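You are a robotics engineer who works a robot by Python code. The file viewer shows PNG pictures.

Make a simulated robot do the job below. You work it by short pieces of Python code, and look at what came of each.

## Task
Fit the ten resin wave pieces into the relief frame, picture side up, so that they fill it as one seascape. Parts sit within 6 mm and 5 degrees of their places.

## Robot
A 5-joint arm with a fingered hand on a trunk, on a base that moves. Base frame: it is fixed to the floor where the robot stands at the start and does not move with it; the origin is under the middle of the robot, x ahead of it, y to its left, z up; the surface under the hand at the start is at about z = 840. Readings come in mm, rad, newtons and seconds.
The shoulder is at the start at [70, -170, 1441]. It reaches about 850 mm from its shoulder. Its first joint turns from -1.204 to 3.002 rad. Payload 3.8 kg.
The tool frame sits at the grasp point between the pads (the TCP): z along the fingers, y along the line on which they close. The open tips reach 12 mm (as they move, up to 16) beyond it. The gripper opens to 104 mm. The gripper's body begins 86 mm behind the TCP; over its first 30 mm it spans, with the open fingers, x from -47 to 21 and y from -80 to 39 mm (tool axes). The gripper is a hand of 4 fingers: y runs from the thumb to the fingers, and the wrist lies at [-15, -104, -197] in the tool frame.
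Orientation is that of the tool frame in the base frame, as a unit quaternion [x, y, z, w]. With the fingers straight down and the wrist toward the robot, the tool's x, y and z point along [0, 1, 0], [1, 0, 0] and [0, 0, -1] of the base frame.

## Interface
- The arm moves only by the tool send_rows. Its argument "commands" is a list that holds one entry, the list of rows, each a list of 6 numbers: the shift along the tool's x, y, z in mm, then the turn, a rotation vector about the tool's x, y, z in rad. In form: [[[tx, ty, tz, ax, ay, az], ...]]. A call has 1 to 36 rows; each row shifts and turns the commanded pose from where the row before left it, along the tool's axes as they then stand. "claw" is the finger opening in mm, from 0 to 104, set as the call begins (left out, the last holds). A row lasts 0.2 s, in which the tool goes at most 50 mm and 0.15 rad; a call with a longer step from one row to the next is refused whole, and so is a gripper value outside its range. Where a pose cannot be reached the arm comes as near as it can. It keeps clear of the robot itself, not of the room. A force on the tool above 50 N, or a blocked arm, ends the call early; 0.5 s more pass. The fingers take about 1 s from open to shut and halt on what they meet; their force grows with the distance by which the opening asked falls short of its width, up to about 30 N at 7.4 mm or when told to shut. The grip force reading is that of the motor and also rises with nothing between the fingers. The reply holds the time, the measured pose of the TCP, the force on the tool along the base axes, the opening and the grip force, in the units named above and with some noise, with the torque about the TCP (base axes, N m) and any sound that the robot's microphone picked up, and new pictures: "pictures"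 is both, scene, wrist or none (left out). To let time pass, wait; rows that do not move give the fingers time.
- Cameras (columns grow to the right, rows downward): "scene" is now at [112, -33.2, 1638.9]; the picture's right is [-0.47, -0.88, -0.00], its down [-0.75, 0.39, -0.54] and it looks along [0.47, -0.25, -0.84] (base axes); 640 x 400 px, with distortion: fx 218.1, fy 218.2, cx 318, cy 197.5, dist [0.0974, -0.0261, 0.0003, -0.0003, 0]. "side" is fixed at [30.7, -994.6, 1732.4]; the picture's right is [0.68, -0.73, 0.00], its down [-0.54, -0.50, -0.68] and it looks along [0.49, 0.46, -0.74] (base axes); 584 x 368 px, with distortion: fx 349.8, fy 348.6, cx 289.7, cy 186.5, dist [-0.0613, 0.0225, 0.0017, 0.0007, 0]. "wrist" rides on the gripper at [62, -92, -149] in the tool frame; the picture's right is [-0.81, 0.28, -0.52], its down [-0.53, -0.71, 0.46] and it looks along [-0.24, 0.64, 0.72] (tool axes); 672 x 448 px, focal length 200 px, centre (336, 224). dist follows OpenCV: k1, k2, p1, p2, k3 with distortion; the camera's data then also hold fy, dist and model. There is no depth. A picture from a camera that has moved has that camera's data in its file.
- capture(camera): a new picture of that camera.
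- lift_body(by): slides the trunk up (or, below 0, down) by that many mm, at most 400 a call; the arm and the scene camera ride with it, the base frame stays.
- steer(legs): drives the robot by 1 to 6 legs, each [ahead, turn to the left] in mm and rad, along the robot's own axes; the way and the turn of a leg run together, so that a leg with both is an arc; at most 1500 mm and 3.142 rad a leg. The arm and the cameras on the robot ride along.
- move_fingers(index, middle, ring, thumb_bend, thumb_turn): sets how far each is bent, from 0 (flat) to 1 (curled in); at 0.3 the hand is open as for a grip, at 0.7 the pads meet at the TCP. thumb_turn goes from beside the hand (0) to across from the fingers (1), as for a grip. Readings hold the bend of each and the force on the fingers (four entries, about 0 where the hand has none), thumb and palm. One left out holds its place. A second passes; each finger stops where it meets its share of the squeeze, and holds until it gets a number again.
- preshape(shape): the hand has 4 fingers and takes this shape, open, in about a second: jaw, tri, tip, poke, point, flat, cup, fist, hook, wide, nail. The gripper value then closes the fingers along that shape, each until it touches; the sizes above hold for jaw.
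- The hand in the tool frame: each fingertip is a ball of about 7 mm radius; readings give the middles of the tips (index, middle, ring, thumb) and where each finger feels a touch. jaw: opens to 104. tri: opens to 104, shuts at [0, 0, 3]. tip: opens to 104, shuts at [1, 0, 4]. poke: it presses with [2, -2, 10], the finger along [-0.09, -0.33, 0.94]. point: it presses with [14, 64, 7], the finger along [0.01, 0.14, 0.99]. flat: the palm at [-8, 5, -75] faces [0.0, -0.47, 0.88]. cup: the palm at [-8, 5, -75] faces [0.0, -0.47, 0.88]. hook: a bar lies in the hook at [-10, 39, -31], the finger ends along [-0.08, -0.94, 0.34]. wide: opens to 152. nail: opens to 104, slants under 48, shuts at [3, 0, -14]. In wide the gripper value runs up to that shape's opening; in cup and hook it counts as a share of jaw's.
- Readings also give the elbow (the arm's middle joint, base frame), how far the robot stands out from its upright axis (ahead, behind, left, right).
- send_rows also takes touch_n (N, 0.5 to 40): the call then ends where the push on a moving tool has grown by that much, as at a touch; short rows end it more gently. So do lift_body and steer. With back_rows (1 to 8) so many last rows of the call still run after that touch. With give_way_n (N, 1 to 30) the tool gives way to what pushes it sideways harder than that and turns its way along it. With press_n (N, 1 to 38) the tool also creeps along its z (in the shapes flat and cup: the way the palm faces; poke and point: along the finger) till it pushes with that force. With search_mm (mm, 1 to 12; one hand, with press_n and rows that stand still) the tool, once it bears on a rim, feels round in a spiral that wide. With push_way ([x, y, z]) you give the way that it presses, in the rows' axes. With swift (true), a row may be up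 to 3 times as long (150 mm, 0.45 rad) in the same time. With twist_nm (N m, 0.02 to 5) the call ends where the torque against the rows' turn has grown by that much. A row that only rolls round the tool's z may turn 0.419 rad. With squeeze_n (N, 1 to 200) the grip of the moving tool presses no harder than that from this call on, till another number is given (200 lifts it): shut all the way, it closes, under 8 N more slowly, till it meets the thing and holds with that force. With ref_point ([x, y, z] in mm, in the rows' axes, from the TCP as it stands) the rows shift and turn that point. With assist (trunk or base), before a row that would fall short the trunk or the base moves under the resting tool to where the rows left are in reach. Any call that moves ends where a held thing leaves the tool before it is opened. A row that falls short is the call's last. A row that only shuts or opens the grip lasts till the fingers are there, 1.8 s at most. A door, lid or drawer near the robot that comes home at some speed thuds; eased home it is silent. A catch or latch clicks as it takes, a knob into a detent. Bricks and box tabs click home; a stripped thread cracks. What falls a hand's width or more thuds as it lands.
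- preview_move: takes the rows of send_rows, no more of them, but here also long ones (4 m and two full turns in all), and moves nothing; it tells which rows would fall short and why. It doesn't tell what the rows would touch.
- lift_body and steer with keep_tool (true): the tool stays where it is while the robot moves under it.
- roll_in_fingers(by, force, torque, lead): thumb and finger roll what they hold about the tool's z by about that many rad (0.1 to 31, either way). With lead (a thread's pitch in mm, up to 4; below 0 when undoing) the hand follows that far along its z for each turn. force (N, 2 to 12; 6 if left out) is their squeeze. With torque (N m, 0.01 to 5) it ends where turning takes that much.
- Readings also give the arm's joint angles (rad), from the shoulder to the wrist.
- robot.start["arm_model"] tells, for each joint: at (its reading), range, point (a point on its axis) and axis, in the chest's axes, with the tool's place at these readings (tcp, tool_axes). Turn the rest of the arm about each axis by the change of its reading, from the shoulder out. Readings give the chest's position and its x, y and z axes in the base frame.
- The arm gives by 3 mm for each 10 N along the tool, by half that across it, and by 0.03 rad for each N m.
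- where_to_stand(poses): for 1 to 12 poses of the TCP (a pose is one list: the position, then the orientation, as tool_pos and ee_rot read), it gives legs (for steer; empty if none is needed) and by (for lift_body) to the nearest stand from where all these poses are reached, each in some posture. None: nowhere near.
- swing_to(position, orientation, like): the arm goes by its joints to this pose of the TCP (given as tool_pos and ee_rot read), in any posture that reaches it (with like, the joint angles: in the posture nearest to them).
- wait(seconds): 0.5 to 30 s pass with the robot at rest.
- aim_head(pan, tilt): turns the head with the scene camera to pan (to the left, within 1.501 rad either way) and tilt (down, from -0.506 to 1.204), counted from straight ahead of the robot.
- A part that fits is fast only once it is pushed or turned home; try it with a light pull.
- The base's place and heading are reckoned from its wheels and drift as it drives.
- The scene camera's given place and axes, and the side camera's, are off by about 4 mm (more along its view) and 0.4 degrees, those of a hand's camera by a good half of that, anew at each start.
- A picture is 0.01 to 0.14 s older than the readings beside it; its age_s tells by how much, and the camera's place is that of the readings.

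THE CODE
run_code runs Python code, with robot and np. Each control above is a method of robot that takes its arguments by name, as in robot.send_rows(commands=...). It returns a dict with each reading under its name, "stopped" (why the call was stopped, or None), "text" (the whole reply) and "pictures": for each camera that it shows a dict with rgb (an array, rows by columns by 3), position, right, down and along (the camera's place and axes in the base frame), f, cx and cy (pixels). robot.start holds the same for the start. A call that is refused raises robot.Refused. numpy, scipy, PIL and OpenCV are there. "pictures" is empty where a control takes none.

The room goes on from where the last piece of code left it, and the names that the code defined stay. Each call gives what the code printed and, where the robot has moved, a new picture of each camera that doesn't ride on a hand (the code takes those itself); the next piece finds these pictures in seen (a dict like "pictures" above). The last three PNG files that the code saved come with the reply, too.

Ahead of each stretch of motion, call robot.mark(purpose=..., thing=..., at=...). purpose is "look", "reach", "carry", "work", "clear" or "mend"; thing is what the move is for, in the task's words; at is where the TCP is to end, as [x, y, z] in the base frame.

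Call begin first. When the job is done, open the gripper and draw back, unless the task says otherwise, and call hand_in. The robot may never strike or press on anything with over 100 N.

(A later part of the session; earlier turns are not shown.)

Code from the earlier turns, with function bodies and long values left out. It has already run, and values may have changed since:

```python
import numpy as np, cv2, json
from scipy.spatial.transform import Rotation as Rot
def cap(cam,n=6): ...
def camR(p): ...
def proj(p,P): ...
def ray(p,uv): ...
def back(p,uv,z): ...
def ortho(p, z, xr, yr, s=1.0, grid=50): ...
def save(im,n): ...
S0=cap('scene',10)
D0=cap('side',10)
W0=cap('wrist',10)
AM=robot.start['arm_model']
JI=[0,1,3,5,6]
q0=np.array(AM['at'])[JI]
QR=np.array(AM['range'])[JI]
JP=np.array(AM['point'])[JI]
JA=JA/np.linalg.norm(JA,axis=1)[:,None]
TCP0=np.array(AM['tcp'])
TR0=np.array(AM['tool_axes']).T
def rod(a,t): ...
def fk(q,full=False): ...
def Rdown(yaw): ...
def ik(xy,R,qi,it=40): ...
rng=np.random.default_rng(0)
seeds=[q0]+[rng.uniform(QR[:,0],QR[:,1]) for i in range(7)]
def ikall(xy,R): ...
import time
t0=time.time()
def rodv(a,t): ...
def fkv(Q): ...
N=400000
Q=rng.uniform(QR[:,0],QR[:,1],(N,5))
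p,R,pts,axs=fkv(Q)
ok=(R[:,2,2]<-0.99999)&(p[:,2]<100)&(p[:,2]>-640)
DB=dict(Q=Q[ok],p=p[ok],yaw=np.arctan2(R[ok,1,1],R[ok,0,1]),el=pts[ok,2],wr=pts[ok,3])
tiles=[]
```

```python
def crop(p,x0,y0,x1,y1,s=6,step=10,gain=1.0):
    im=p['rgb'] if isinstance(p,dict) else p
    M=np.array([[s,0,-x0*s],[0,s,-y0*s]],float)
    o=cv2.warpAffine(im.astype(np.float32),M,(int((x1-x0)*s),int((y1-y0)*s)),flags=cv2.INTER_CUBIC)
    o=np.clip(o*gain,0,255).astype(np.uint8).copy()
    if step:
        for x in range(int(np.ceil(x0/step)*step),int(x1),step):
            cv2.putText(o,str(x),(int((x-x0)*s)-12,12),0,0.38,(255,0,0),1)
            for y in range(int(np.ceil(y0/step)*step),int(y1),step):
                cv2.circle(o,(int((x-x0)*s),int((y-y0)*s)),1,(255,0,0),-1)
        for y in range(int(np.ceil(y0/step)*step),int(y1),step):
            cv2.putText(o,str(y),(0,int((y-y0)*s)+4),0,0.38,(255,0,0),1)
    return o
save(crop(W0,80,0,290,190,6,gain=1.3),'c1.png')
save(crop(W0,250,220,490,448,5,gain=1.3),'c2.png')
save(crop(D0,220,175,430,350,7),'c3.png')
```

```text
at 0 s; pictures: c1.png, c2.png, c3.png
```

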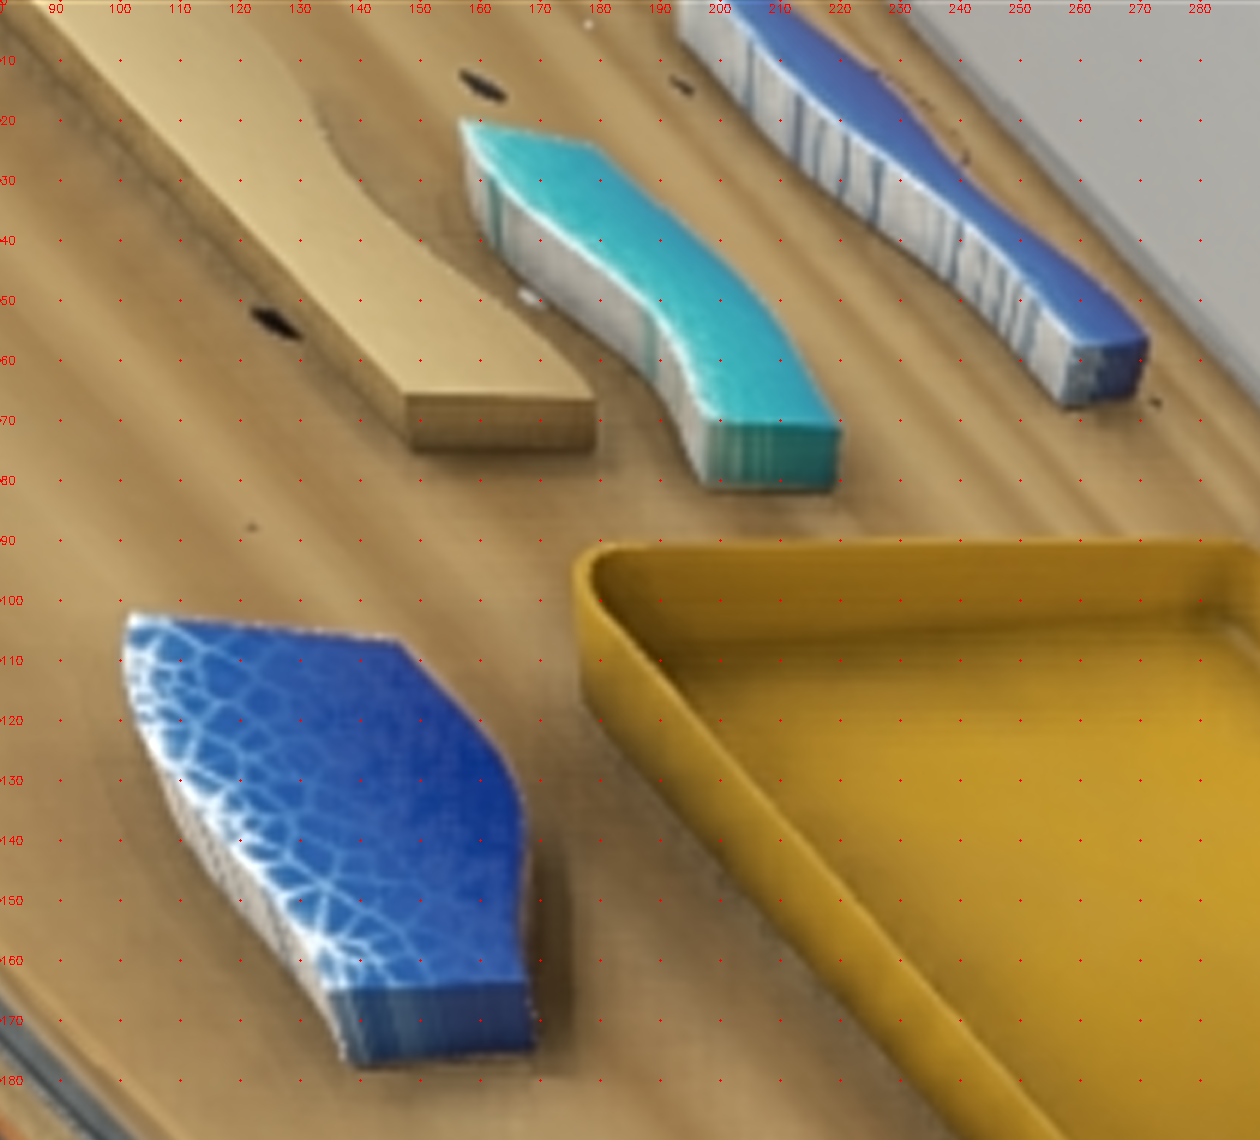

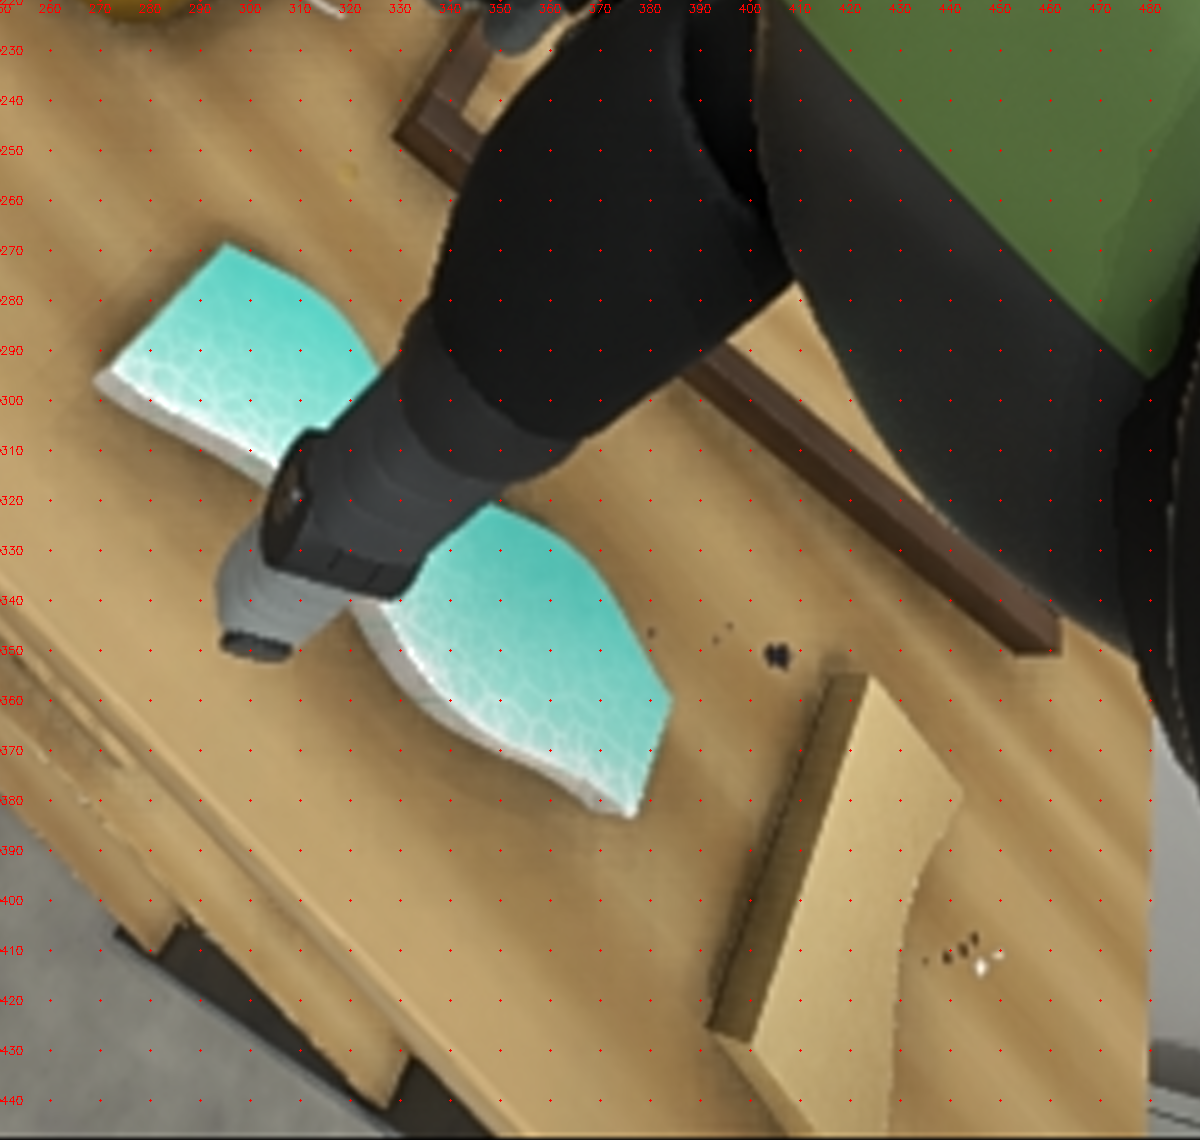

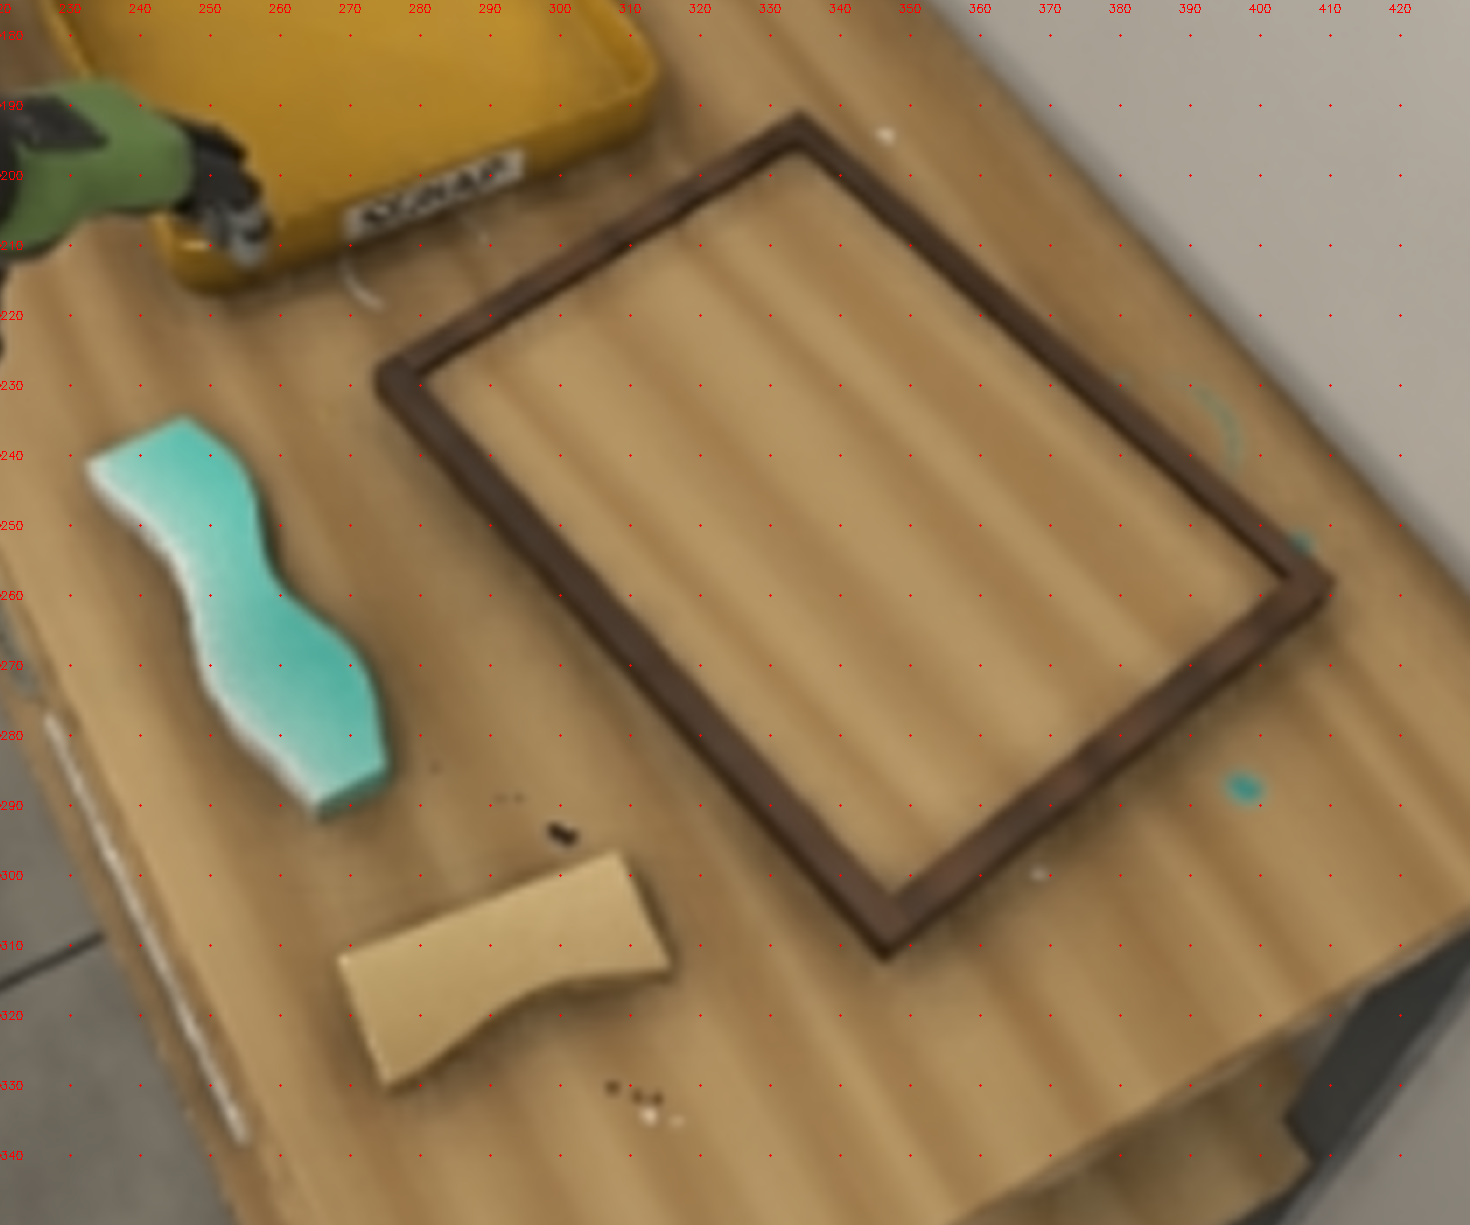

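```python
def height(p,top,bot,z0=840):
    B=back(p,bot,z0)[0]; d=ray(p,top)[0]; c=p['position']
    t=((B[:2]-c[:2])@d[:2])/(d[:2]@d[:2]); P=c+t*d
    return round(P[2]-z0,1), np.round(P[:2]-B[:2],1), np.round(B[:2],1)
print('sandL',height(W0,(147.3,65.6),(148.8,75.4)),height(W0,(179,66.5),(179,75.5)))
print('tealS',height(W0,(220,70.7),(219,82)))
print('blueL',height(W0,(271.5,56.3),(270,66.3)))
print('blueS',height(W0,(167.5,163.2),(169,175)))
print('sandS',height(W0,(400,428.6),(391.3,425.5)),height(W0,(424,355),(416.5,354)))
print('mintL',height(W0,(272,293.5),(268.5,296)))
print('frame',height(W0,(333.5,243),(328.5,247)),height(W0,(462,344),(453,351)))
save(crop(S0,165,140,335,250,8),'c1.png')
save(crop(S0,290,115,500,240,7),'c2.png')
save(crop(D0,145,65,340,200,8),'c3.png')
```

```text
sandL (np.float64(15.8), array([ 0.1, -0.1]), array([ 561.2, -122.5])) (np.float64(16.3), array([ 0.4, -0.5]), array([ 606.1, -137.6]))
tealS (np.float64(22.9), array([-0.1,  0.1]), array([ 663.1, -175.1]))
blueL (np.float64(23.8), array([-1. ,  2.5]), array([ 858.1, -186. ]))
blueS (np.float64(24.1), array([ 0.1, -0.1]), array([ 419.6, -269. ]))
sandS (np.float64(16.1), array([0.2, 0. ]), array([ 256.9, -703.1])) (np.float64(15.6), array([-1.2, -0.4]), array([ 359.9, -749.9]))
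mintL (np.float64(16.6), array([-0., -0.]), array([ 336.6, -468.7]))
frame (np.float64(18.2), array([0.1, 0.2]), array([ 456.6, -524.3])) (np.float64(23.0), array([11.,  4.]), array([ 399.3, -852.7]))
at 0 s; pictures: c1.png, c2.png, c3.png
```

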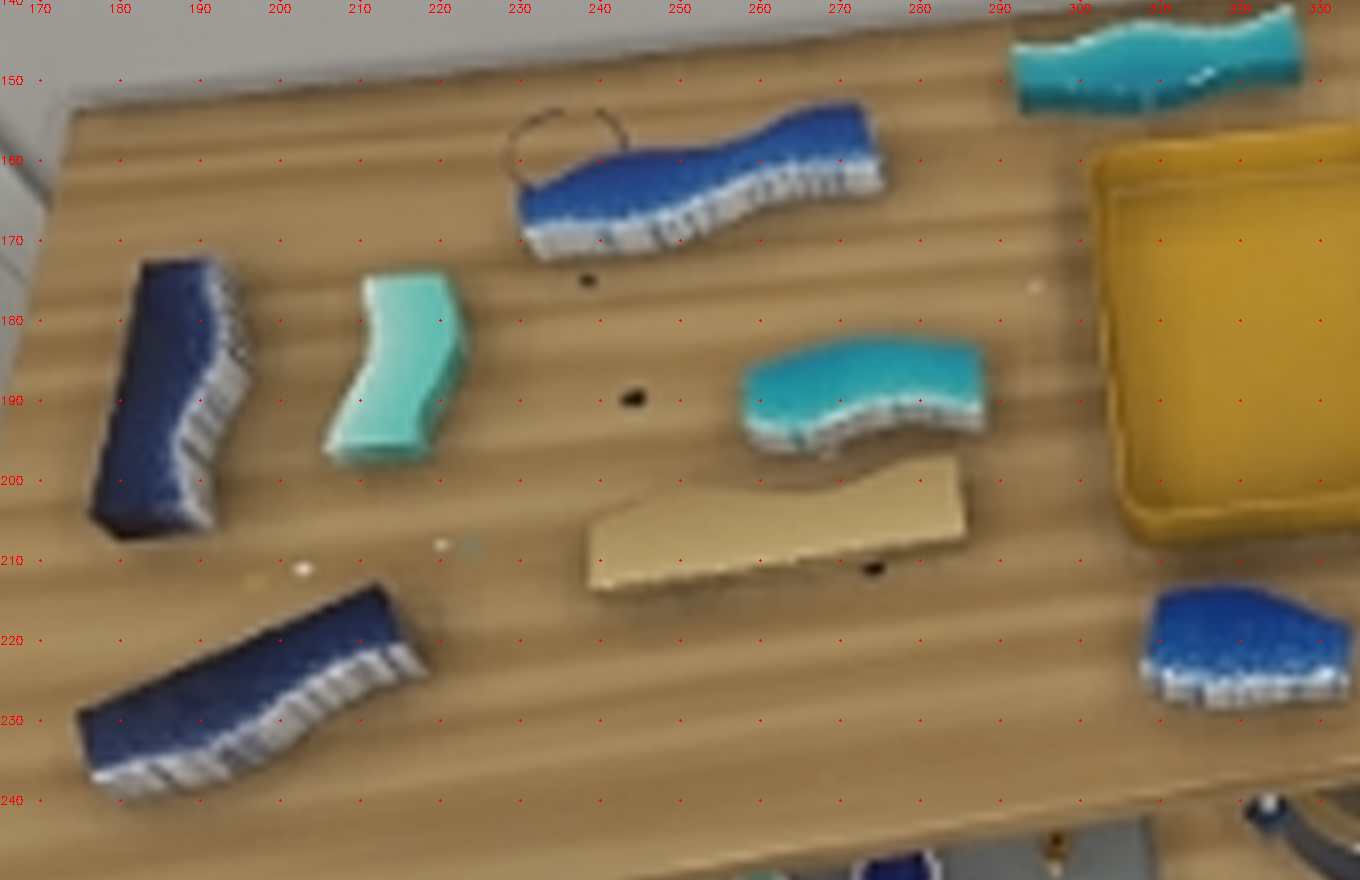

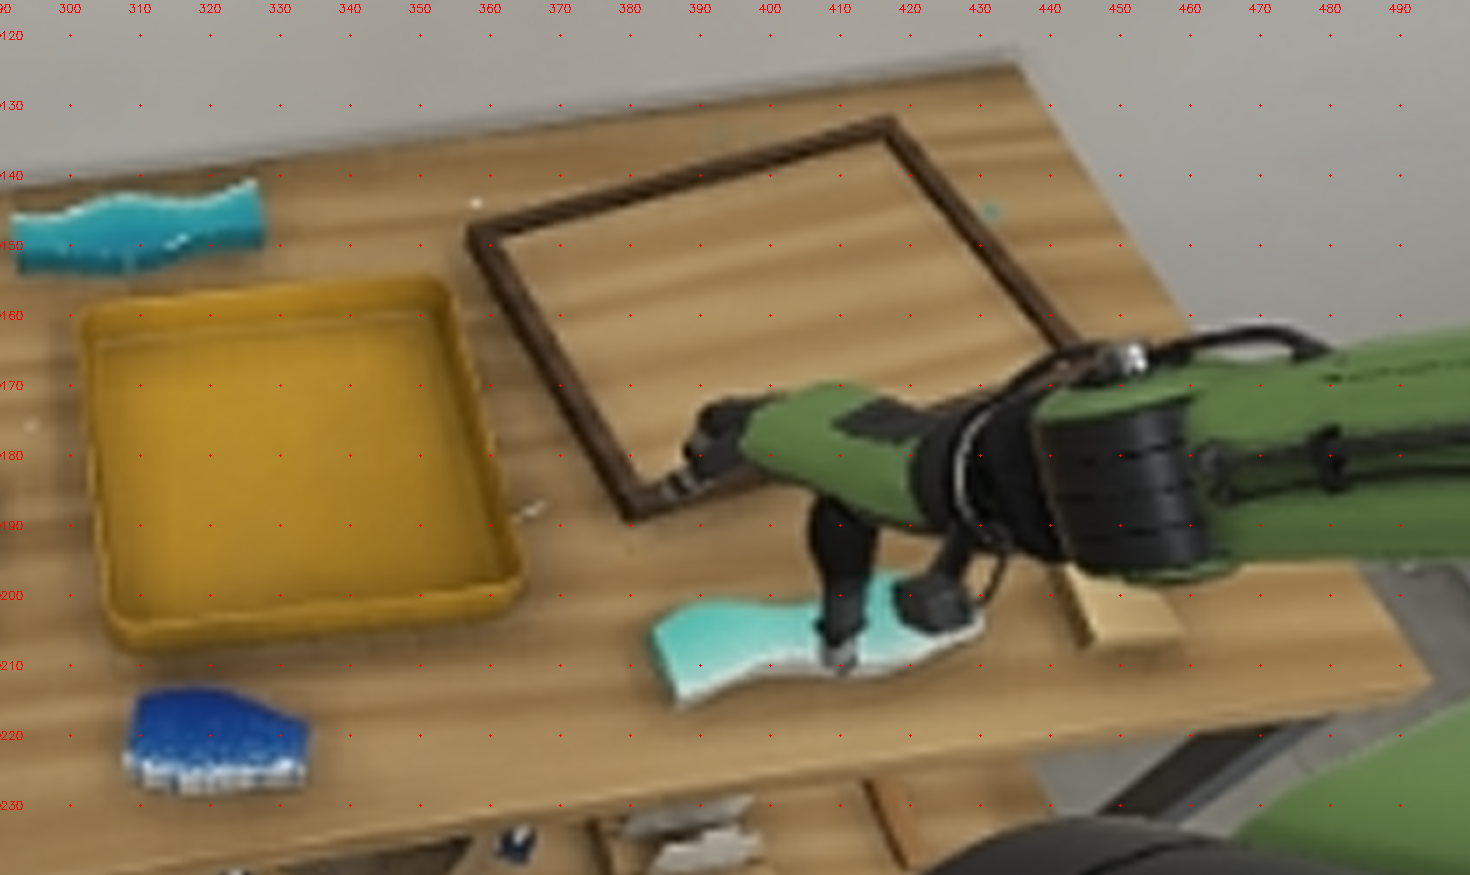

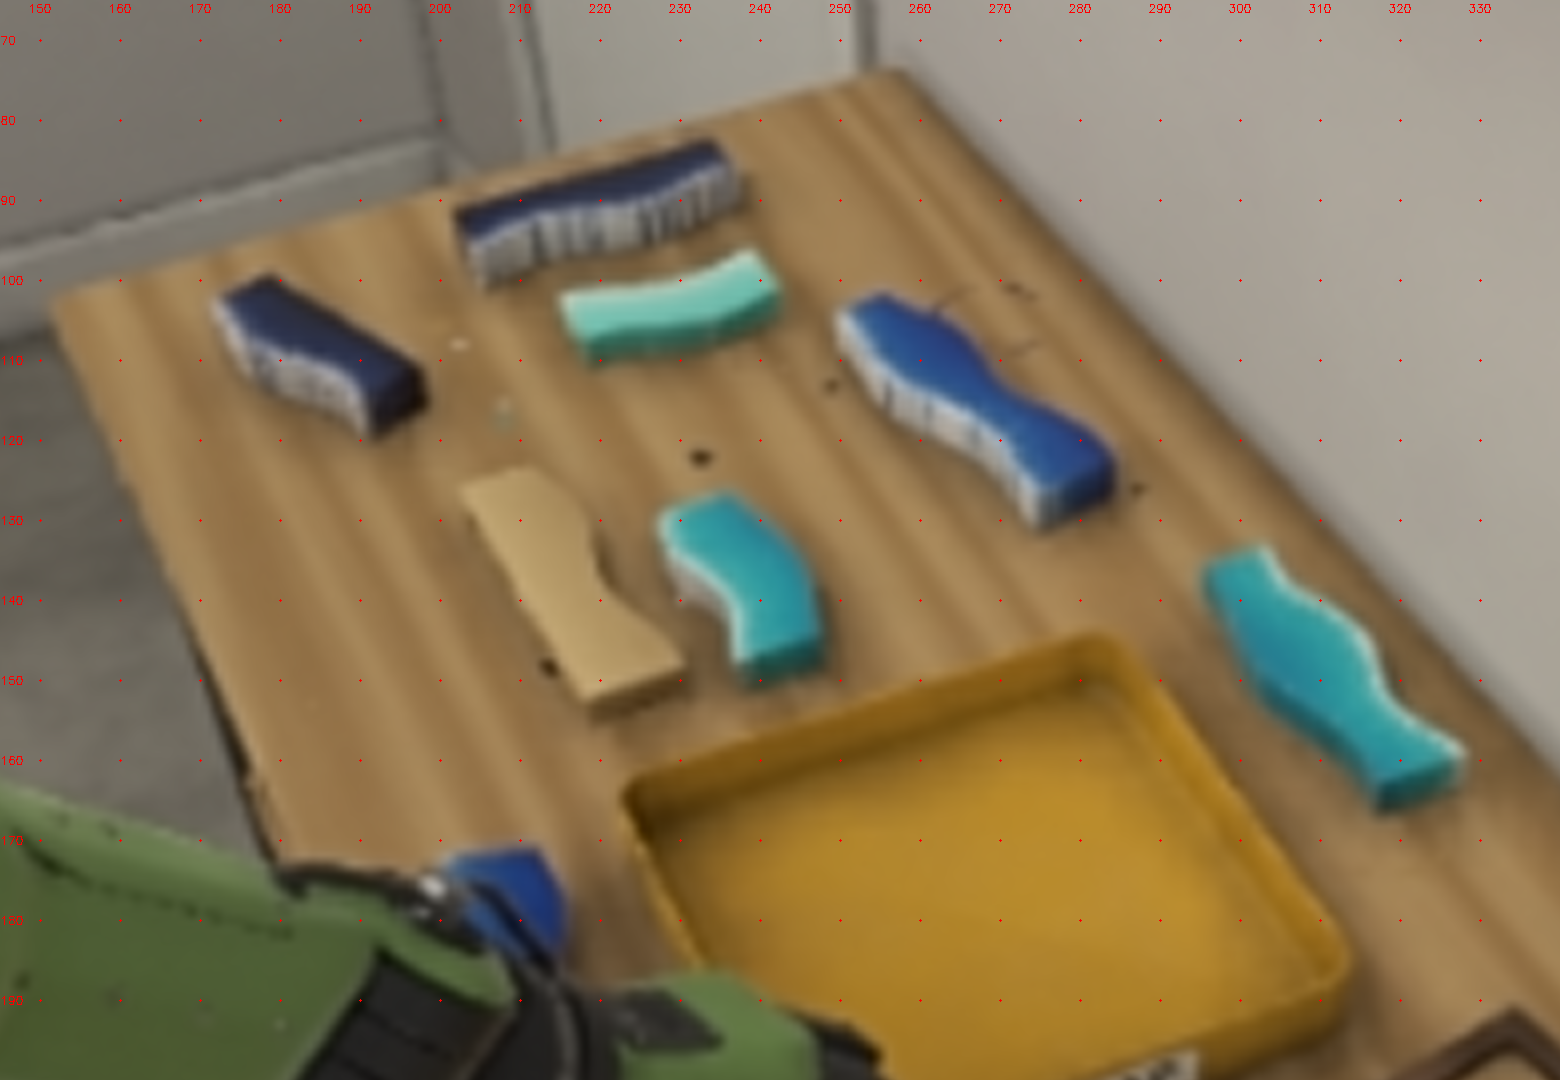

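```python
from scipy.optimize import least_squares
def adj(p,x):
    # x: shift along camera axes (mm), rotation about camera axes (rad)
    R=camR(p); q=dict(p); q['position']=p['position']+R.T@x[:3]
    R2=Rot.from_rotvec(x[3:6]).as_matrix().T@R
    q['right'],q['down'],q['along']=R2; return q
obs=[ (0,dict(W=(160.4,14.2),S=(244.2,189.7),D=(232.6,122.2))),
(0,dict(W=(126,53.8),S=(274.2,211),D=(213.5,148.5))),
(0,dict(W=(193.6,14.2),S=(238.4,175),D=(248.8,113.2))),
(0,dict(W=(405.5,351.2),D=(300.3,294))),
(0,dict(W=(446,413.3),D=(312.7,334.1))),
(0,dict(S=(358,144),D=(346.5,194.3))),
(0,dict(S=(431.6,145),D=(397.7,287.5))),
(0,dict(S=(203,211),D=(202.4,107.9))),
(0,dict(W=(272.5,67),D=(287.2,126.1))),
(None,dict(S=(356.7,147.6),D=(334.2,191.2))),
(None,dict(S=(417.5,131.3),D=(410.5,257.3))),
(0,dict(W=(328.5,247),S=(379.5,189.5))),
(0,dict(W=(453,351),D=(346.3,312.3))),
(None,dict(W=(272,293.5),S=(387,214.3),D=(232.7,241))),
(None,dict(W=(295.2,268.3),S=(383,204.7),D=(246.5,234.3))),
(None,dict(W=(400,428.6),D=(268.5,312),S=(446.5,206.5))),
(None,dict(W=(424,355),D=(308.3,296.3))),
(None,dict(W=(442.7,378.7),D=(316,313.3))),
(None,dict(W=(179,66.5),S=(284.8,196.7),D=(231,147.8))),
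(None,dict(W=(220,70.7),S=(287.8,183.3),D=(247.8,144.5))),
]
C0=dict(W=W0,S=S0,D=D0)
def res(x):
    cs={k:adj(C0[k],x[6*i:6*i+6]) for i,k in enumerate('WSD')}; zt=x[18]; P=x[19:].reshape(-1,3); r=[]
    for (h,o),Pt in zip(obs,P):
        for k,uv in o.items(): r+=list((proj(cs[k],Pt)-uv)/(0.3 if h is not None else 0.5))
        if h is not None: r.append((Pt[2]-zt-h)/0.3)
    r+=list(x[:3]/1.5)+list(x[3:6]/0.003)
    for i in (1,2): r+=list(x[6*i:6*i+3]/np.array([3,3,5]))+list(x[6*i+3:6*i+6]/0.006)
    r.append((zt-840)/3)
    return np.array(r)
P0=[back(C0[list(o)[0]],list(o.values())[0],840 if h==0 else 858)[0] for h,o in obs]
sol=least_squares(res,np.r_[np.zeros(18),840,np.ravel(P0)],x_scale='jac')
x=sol.x; np.set_printoptions(precision=3,suppress=True,linewidth=160)
print(x[:18].reshape(3,6),x[18]); print(x[19:].reshape(-1,3).round(1)); print(np.sqrt(np.mean(sol.fun**2)),np.abs(sol.fun).max())
CAL=dict(wrist=x[:6].copy(),scene=x[6:12].copy(),side=x[12:18].copy()); ZT=x[18]
W0c,S0c,D0c=adj(W0,CAL['wrist']),adj(S0,CAL['scene']),adj(D0,CAL['side'])
print('table',back(S0c,[(174.3,153.5),(435.3,124),(494.6,212),(147,266.5)],ZT))
save(ortho(S0c,ZT+23,(400,950),(-480,320),2.0),'o_s.png')
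save(ortho(D0c,ZT+18,(200,750),(-950,-400),2.0),'o_d.png')
```

```text
[[ 0.561  0.131  1.07   0.003 -0.002  0.002]
 [-0.07   2.157 -4.237 -0.01   0.005  0.002]
 [-1.829 -0.967  0.172  0.001 -0.002  0.003]] 841.441899773373
[[ 732.2   -0.8  841.5]
 [ 573.1  -76.3  841.4]
 [ 821.3   -4.   841.4]
 [ 356.3 -720.7  841.3]
 [ 297.7 -815.8  841.3]
 [ 731.7 -594.7  841.4]
 [ 552.7 -905.3  841.4]
 [ 708.1  176.   841.5]
 [ 866.3 -189.2  841.4]
 [ 701.5 -563.7  858.1]
 [ 644.8 -885.   864.8]
 [ 456.6 -523.3  841.5]
 [ 399.  -845.4  841.8]
 [ 336.9 -467.9  859.7]
 [ 381.1 -480.7  861.2]
 [ 258.6 -699.9  857.3]
 [ 359.4 -746.2  857.4]
 [ 338.8 -791.1  856.8]
 [ 606.7 -138.6  858.3]
 [ 659.4 -177.4  866.6]]
0.525492571775549 1.9941232593110196
table [[ 1079.873   217.634   841.442]
 [  659.105 -1025.439   841.442]
 [  158.136  -854.864   841.442]
 [  575.351   386.035   841.442]]
at 0 s; pictures: o_s.png, o_d.png
```

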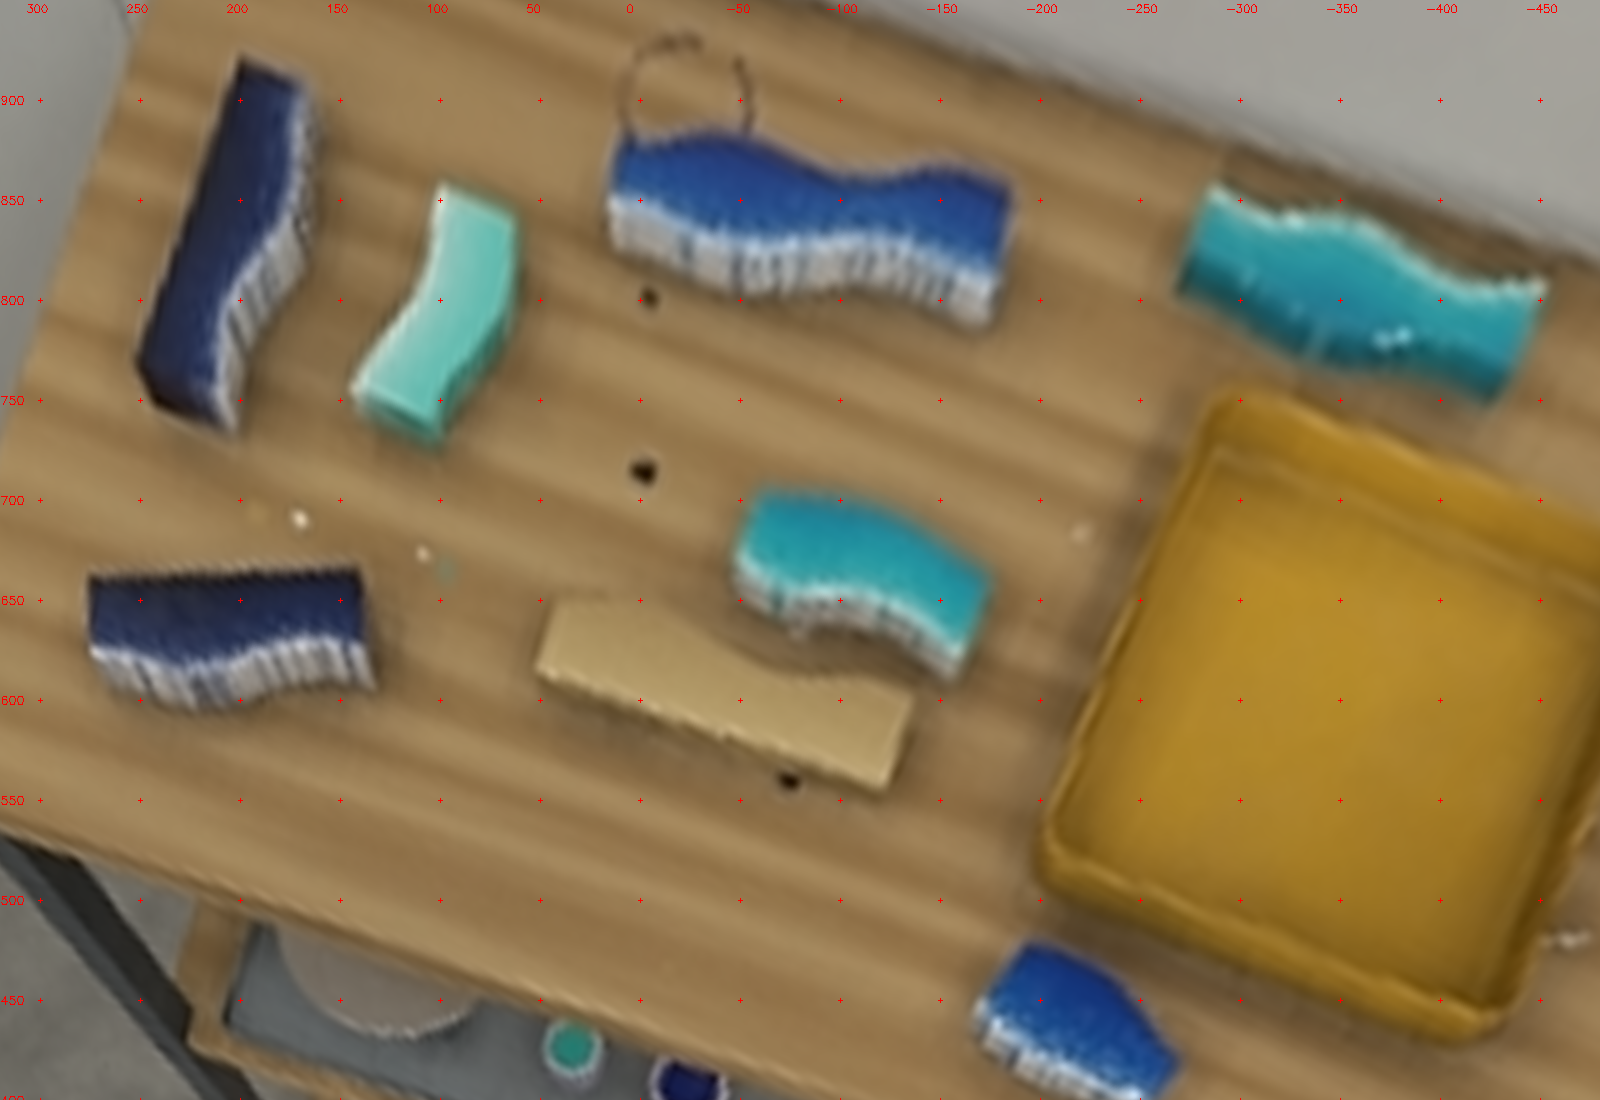

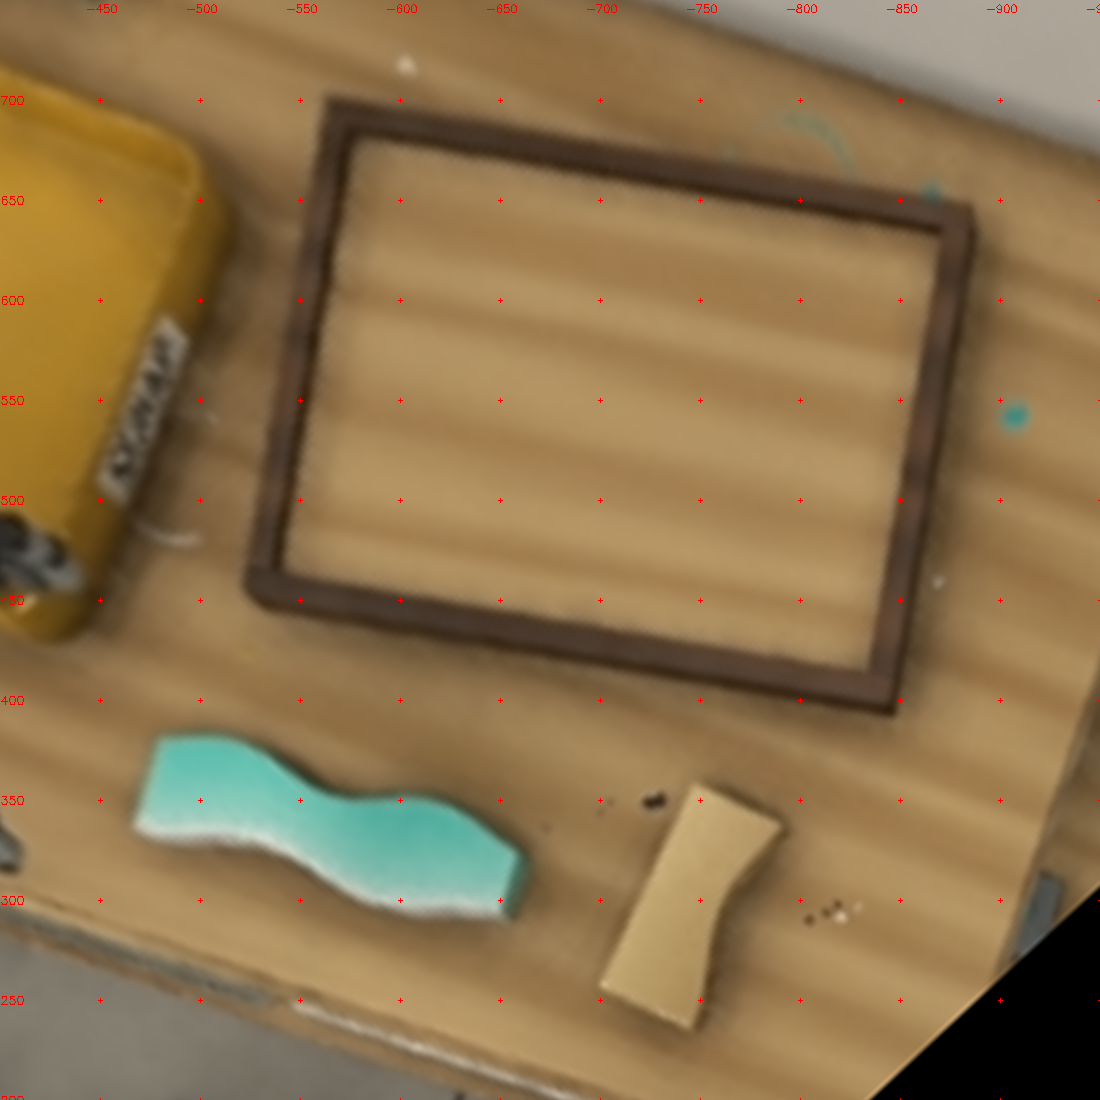

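```python
def axes2(th):  # th = direction of piece "back" (b); a = to the right
    return np.array([np.sin(th),-np.cos(th)]),np.array([np.cos(th),np.sin(th)])
def l2w(pose,ab):
    ea,eb=axes2(pose[2]); ab=np.asarray(ab,float); return np.array(pose[:2])+ab[...,:1]*ea+ab[...,1:2]*eb
def w2l(pose,xy):
    ea,eb=axes2(pose[2]); d=np.asarray(xy,float)[...,:2]-np.array(pose[:2]); return np.stack([d@ea,d@eb],-1)
def lortho(p,pose,z,ar,br,s=3,grid=10,gain=1.0,polys=(),lab=20):
    A,B=np.meshgrid(np.arange(ar[0],ar[1],1/s),np.arange(br[1],br[0],-1/s))
    xy=l2w(pose,np.stack([A,B],-1)); uv=proj(p,np.dstack([xy,np.full_like(A,z)])).astype(np.float32)
    im=np.clip(gain*cv2.remap(p['rgb'].astype(np.float32),uv[...,0],uv[...,1],cv2.INTER_CUBIC),0,255).astype(np.uint8).copy()
    if grid:
        for a in range(int(np.ceil(ar[0]/grid)*grid),int(ar[1]),grid):
            if a%lab==0: cv2.putText(im,str(a),(int((a-ar[0])*s)-10,10),0,0.35,(255,0,0),1)
            for b in range(int(np.ceil(br[0]/grid)*grid),int(br[1]),grid):
                cv2.circle(im,(int(round((a-ar[0])*s)),int(round((br[1]-b)*s))),1 if (a%50==0 or b%50==0) else 0,(255,0,0),-1)
        for b in range(int(np.ceil(br[0]/grid)*grid),int(br[1]),grid):
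            if b%lab==0: cv2.putText(im,str(b),(0,int((br[1]-b)*s)+4),0,0.35,(255,0,0),1)
    for k,pl in enumerate(polys):
        pl=np.asarray(pl); pp=np.stack([(pl[:,0]-ar[0])*s,(br[1]-pl[:,1])*s],-1)
        cv2.polylines(im,[np.int32(np.round(pp*16))],True,[(255,0,255),(255,255,0),(0,255,0)][k%3],1,cv2.LINE_AA,4)
    return im
rad=np.radians; deg=np.degrees
POSE=dict(sandL=[607,-44,rad(-17.7)],sandS=[298,-745,rad(-114.7)],mintL=[335,-565,rad(-14)],mintS=[803,92,rad(-112)],
 tealL=[812,-362,rad(160)],tealS=[670,-110,rad(-20)],blueL=[850,-85,rad(-13)],blueS=[444,-218,rad(-33)],navyA=[836,204,rad(72)],navyB=[643,207,rad(1.5)])
H=dict(sand=16,mint=19,teal=22,blue=25,navy=28)
hh=lambda n:H[n[:4]]
src=dict(sandL=S0c,sandS=D0c,mintL=D0c,mintS=S0c,tealL=D0c,tealS=W0c,blueL=D0c,blueS=W0c,navyA=S0c,navyB=S0c)
T=[]
for n in POSE:
    im=lortho(src[n],POSE[n],ZT+hh(n),(-110,110),(-42,42),3.5); cv2.putText(im,n,(30,35),0,0.7,(255,255,255),2); T.append(im)
save(np.vstack([np.hstack(T[i:i+2]) for i in range(0,10,2)]),'c1.png')
```

```text
at 0 s; pictures: c1.png
```

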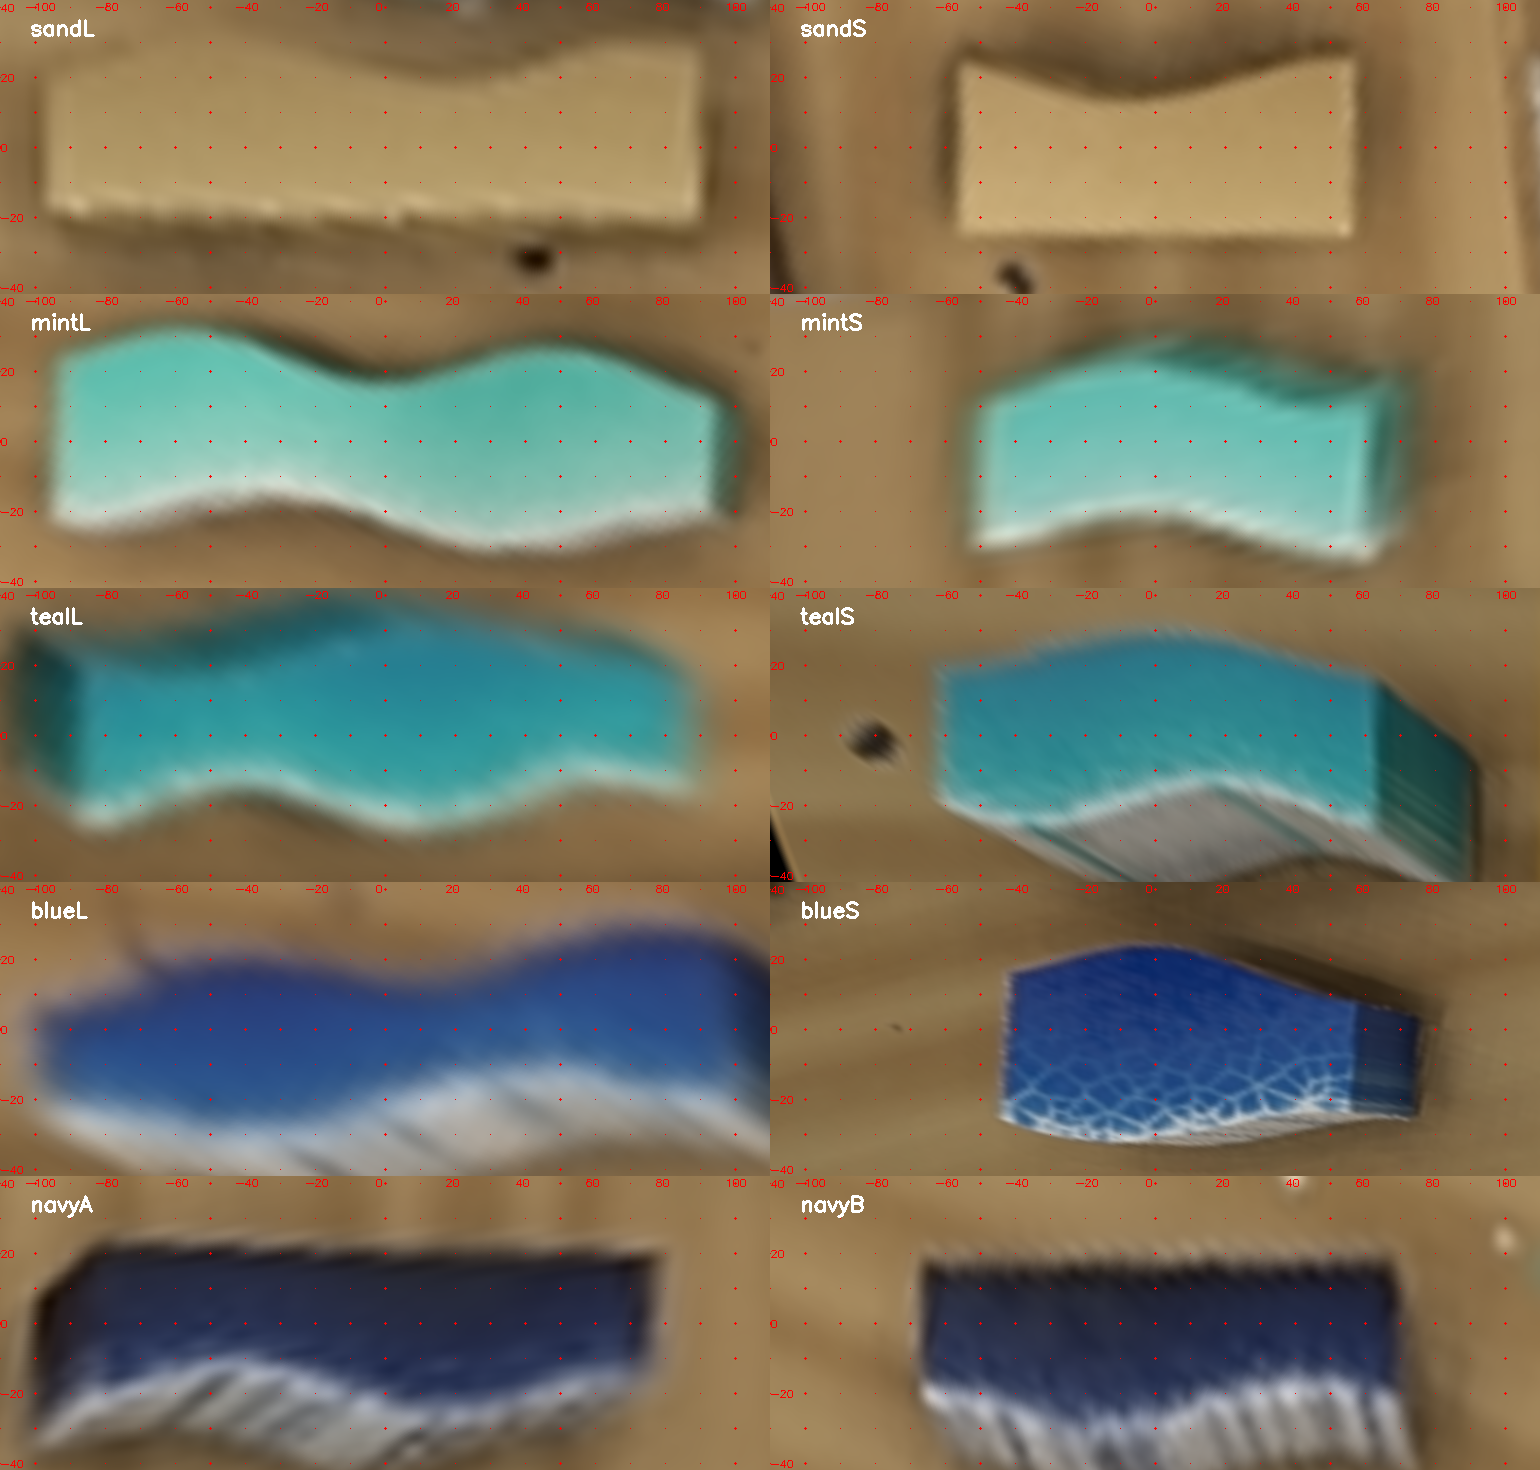

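```python
save(np.hstack([crop(D0,30,230,290,368,3.5,20,1.6),crop(W0,0,260,200,398,3.5,20,1.8)]),'c1.png')
save(crop(S0,130,220,480,330,4.5,10,1.3),'c2.png')
def tri(*prs):
    A=np.zeros((3,3));b=np.zeros(3)
    for p,uv in prs:
        d=ray(p,uv)[0]; d/=np.linalg.norm(d); M=np.eye(3)-np.outer(d,d); A+=M; b+=M@p['position']
    return np.linalg.solve(A,b)
ED=np.array([0.9478,-0.3189]); EL=np.array([0.3189,0.9478])
def dl(P): return np.round([P[:2]@ED,P[:2]@EL,P[2]],0)
def ond(p,uv,d):
    r=ray(p,uv)[0]; t=(d-p['position'][:2]@ED)/(r[:2]@ED); return p['position']+t*r
print('shelf wall end',dl(ond(D0c,(584,113),965)),'bracket',dl(ond(S0c,(101,28),965)),dl(ond(S0c,(485,1),965)))
for d in (650,700,750,800): print(d,dl(ond(D0c,(505,140),d)),dl(ond(D0c,(300,3),d)))
print('towel bar',dl(ond(S0c,(490,64),965)),dl(ond(D0c,(537,256),965)),dl(tri((S0c,(490,64)),(D0c,(537,256)))))
print('switch',dl(tri((S0c,(176,75)),(D0c,(272,15)))))
```

```text
shelf wall end [ 965. -756. 1418.] bracket [ 965.  486. 1324.] [ 965. -693. 1328.]
650 [ 650. -802. 1519.] [ 650. -398. 1519.]
700 [ 700. -781. 1484.] [ 700. -311. 1484.]
750 [ 750. -760. 1449.] [ 750. -223. 1449.]
800 [ 800. -739. 1414.] [ 800. -136. 1414.]
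towel bar [ 965. -865. 1115.] [ 965. -845. 1119.] [ 952. -848. 1128.]
switch [ 956.  358. 1192.]
at 0 s; pictures: c1.png, c2.png
```

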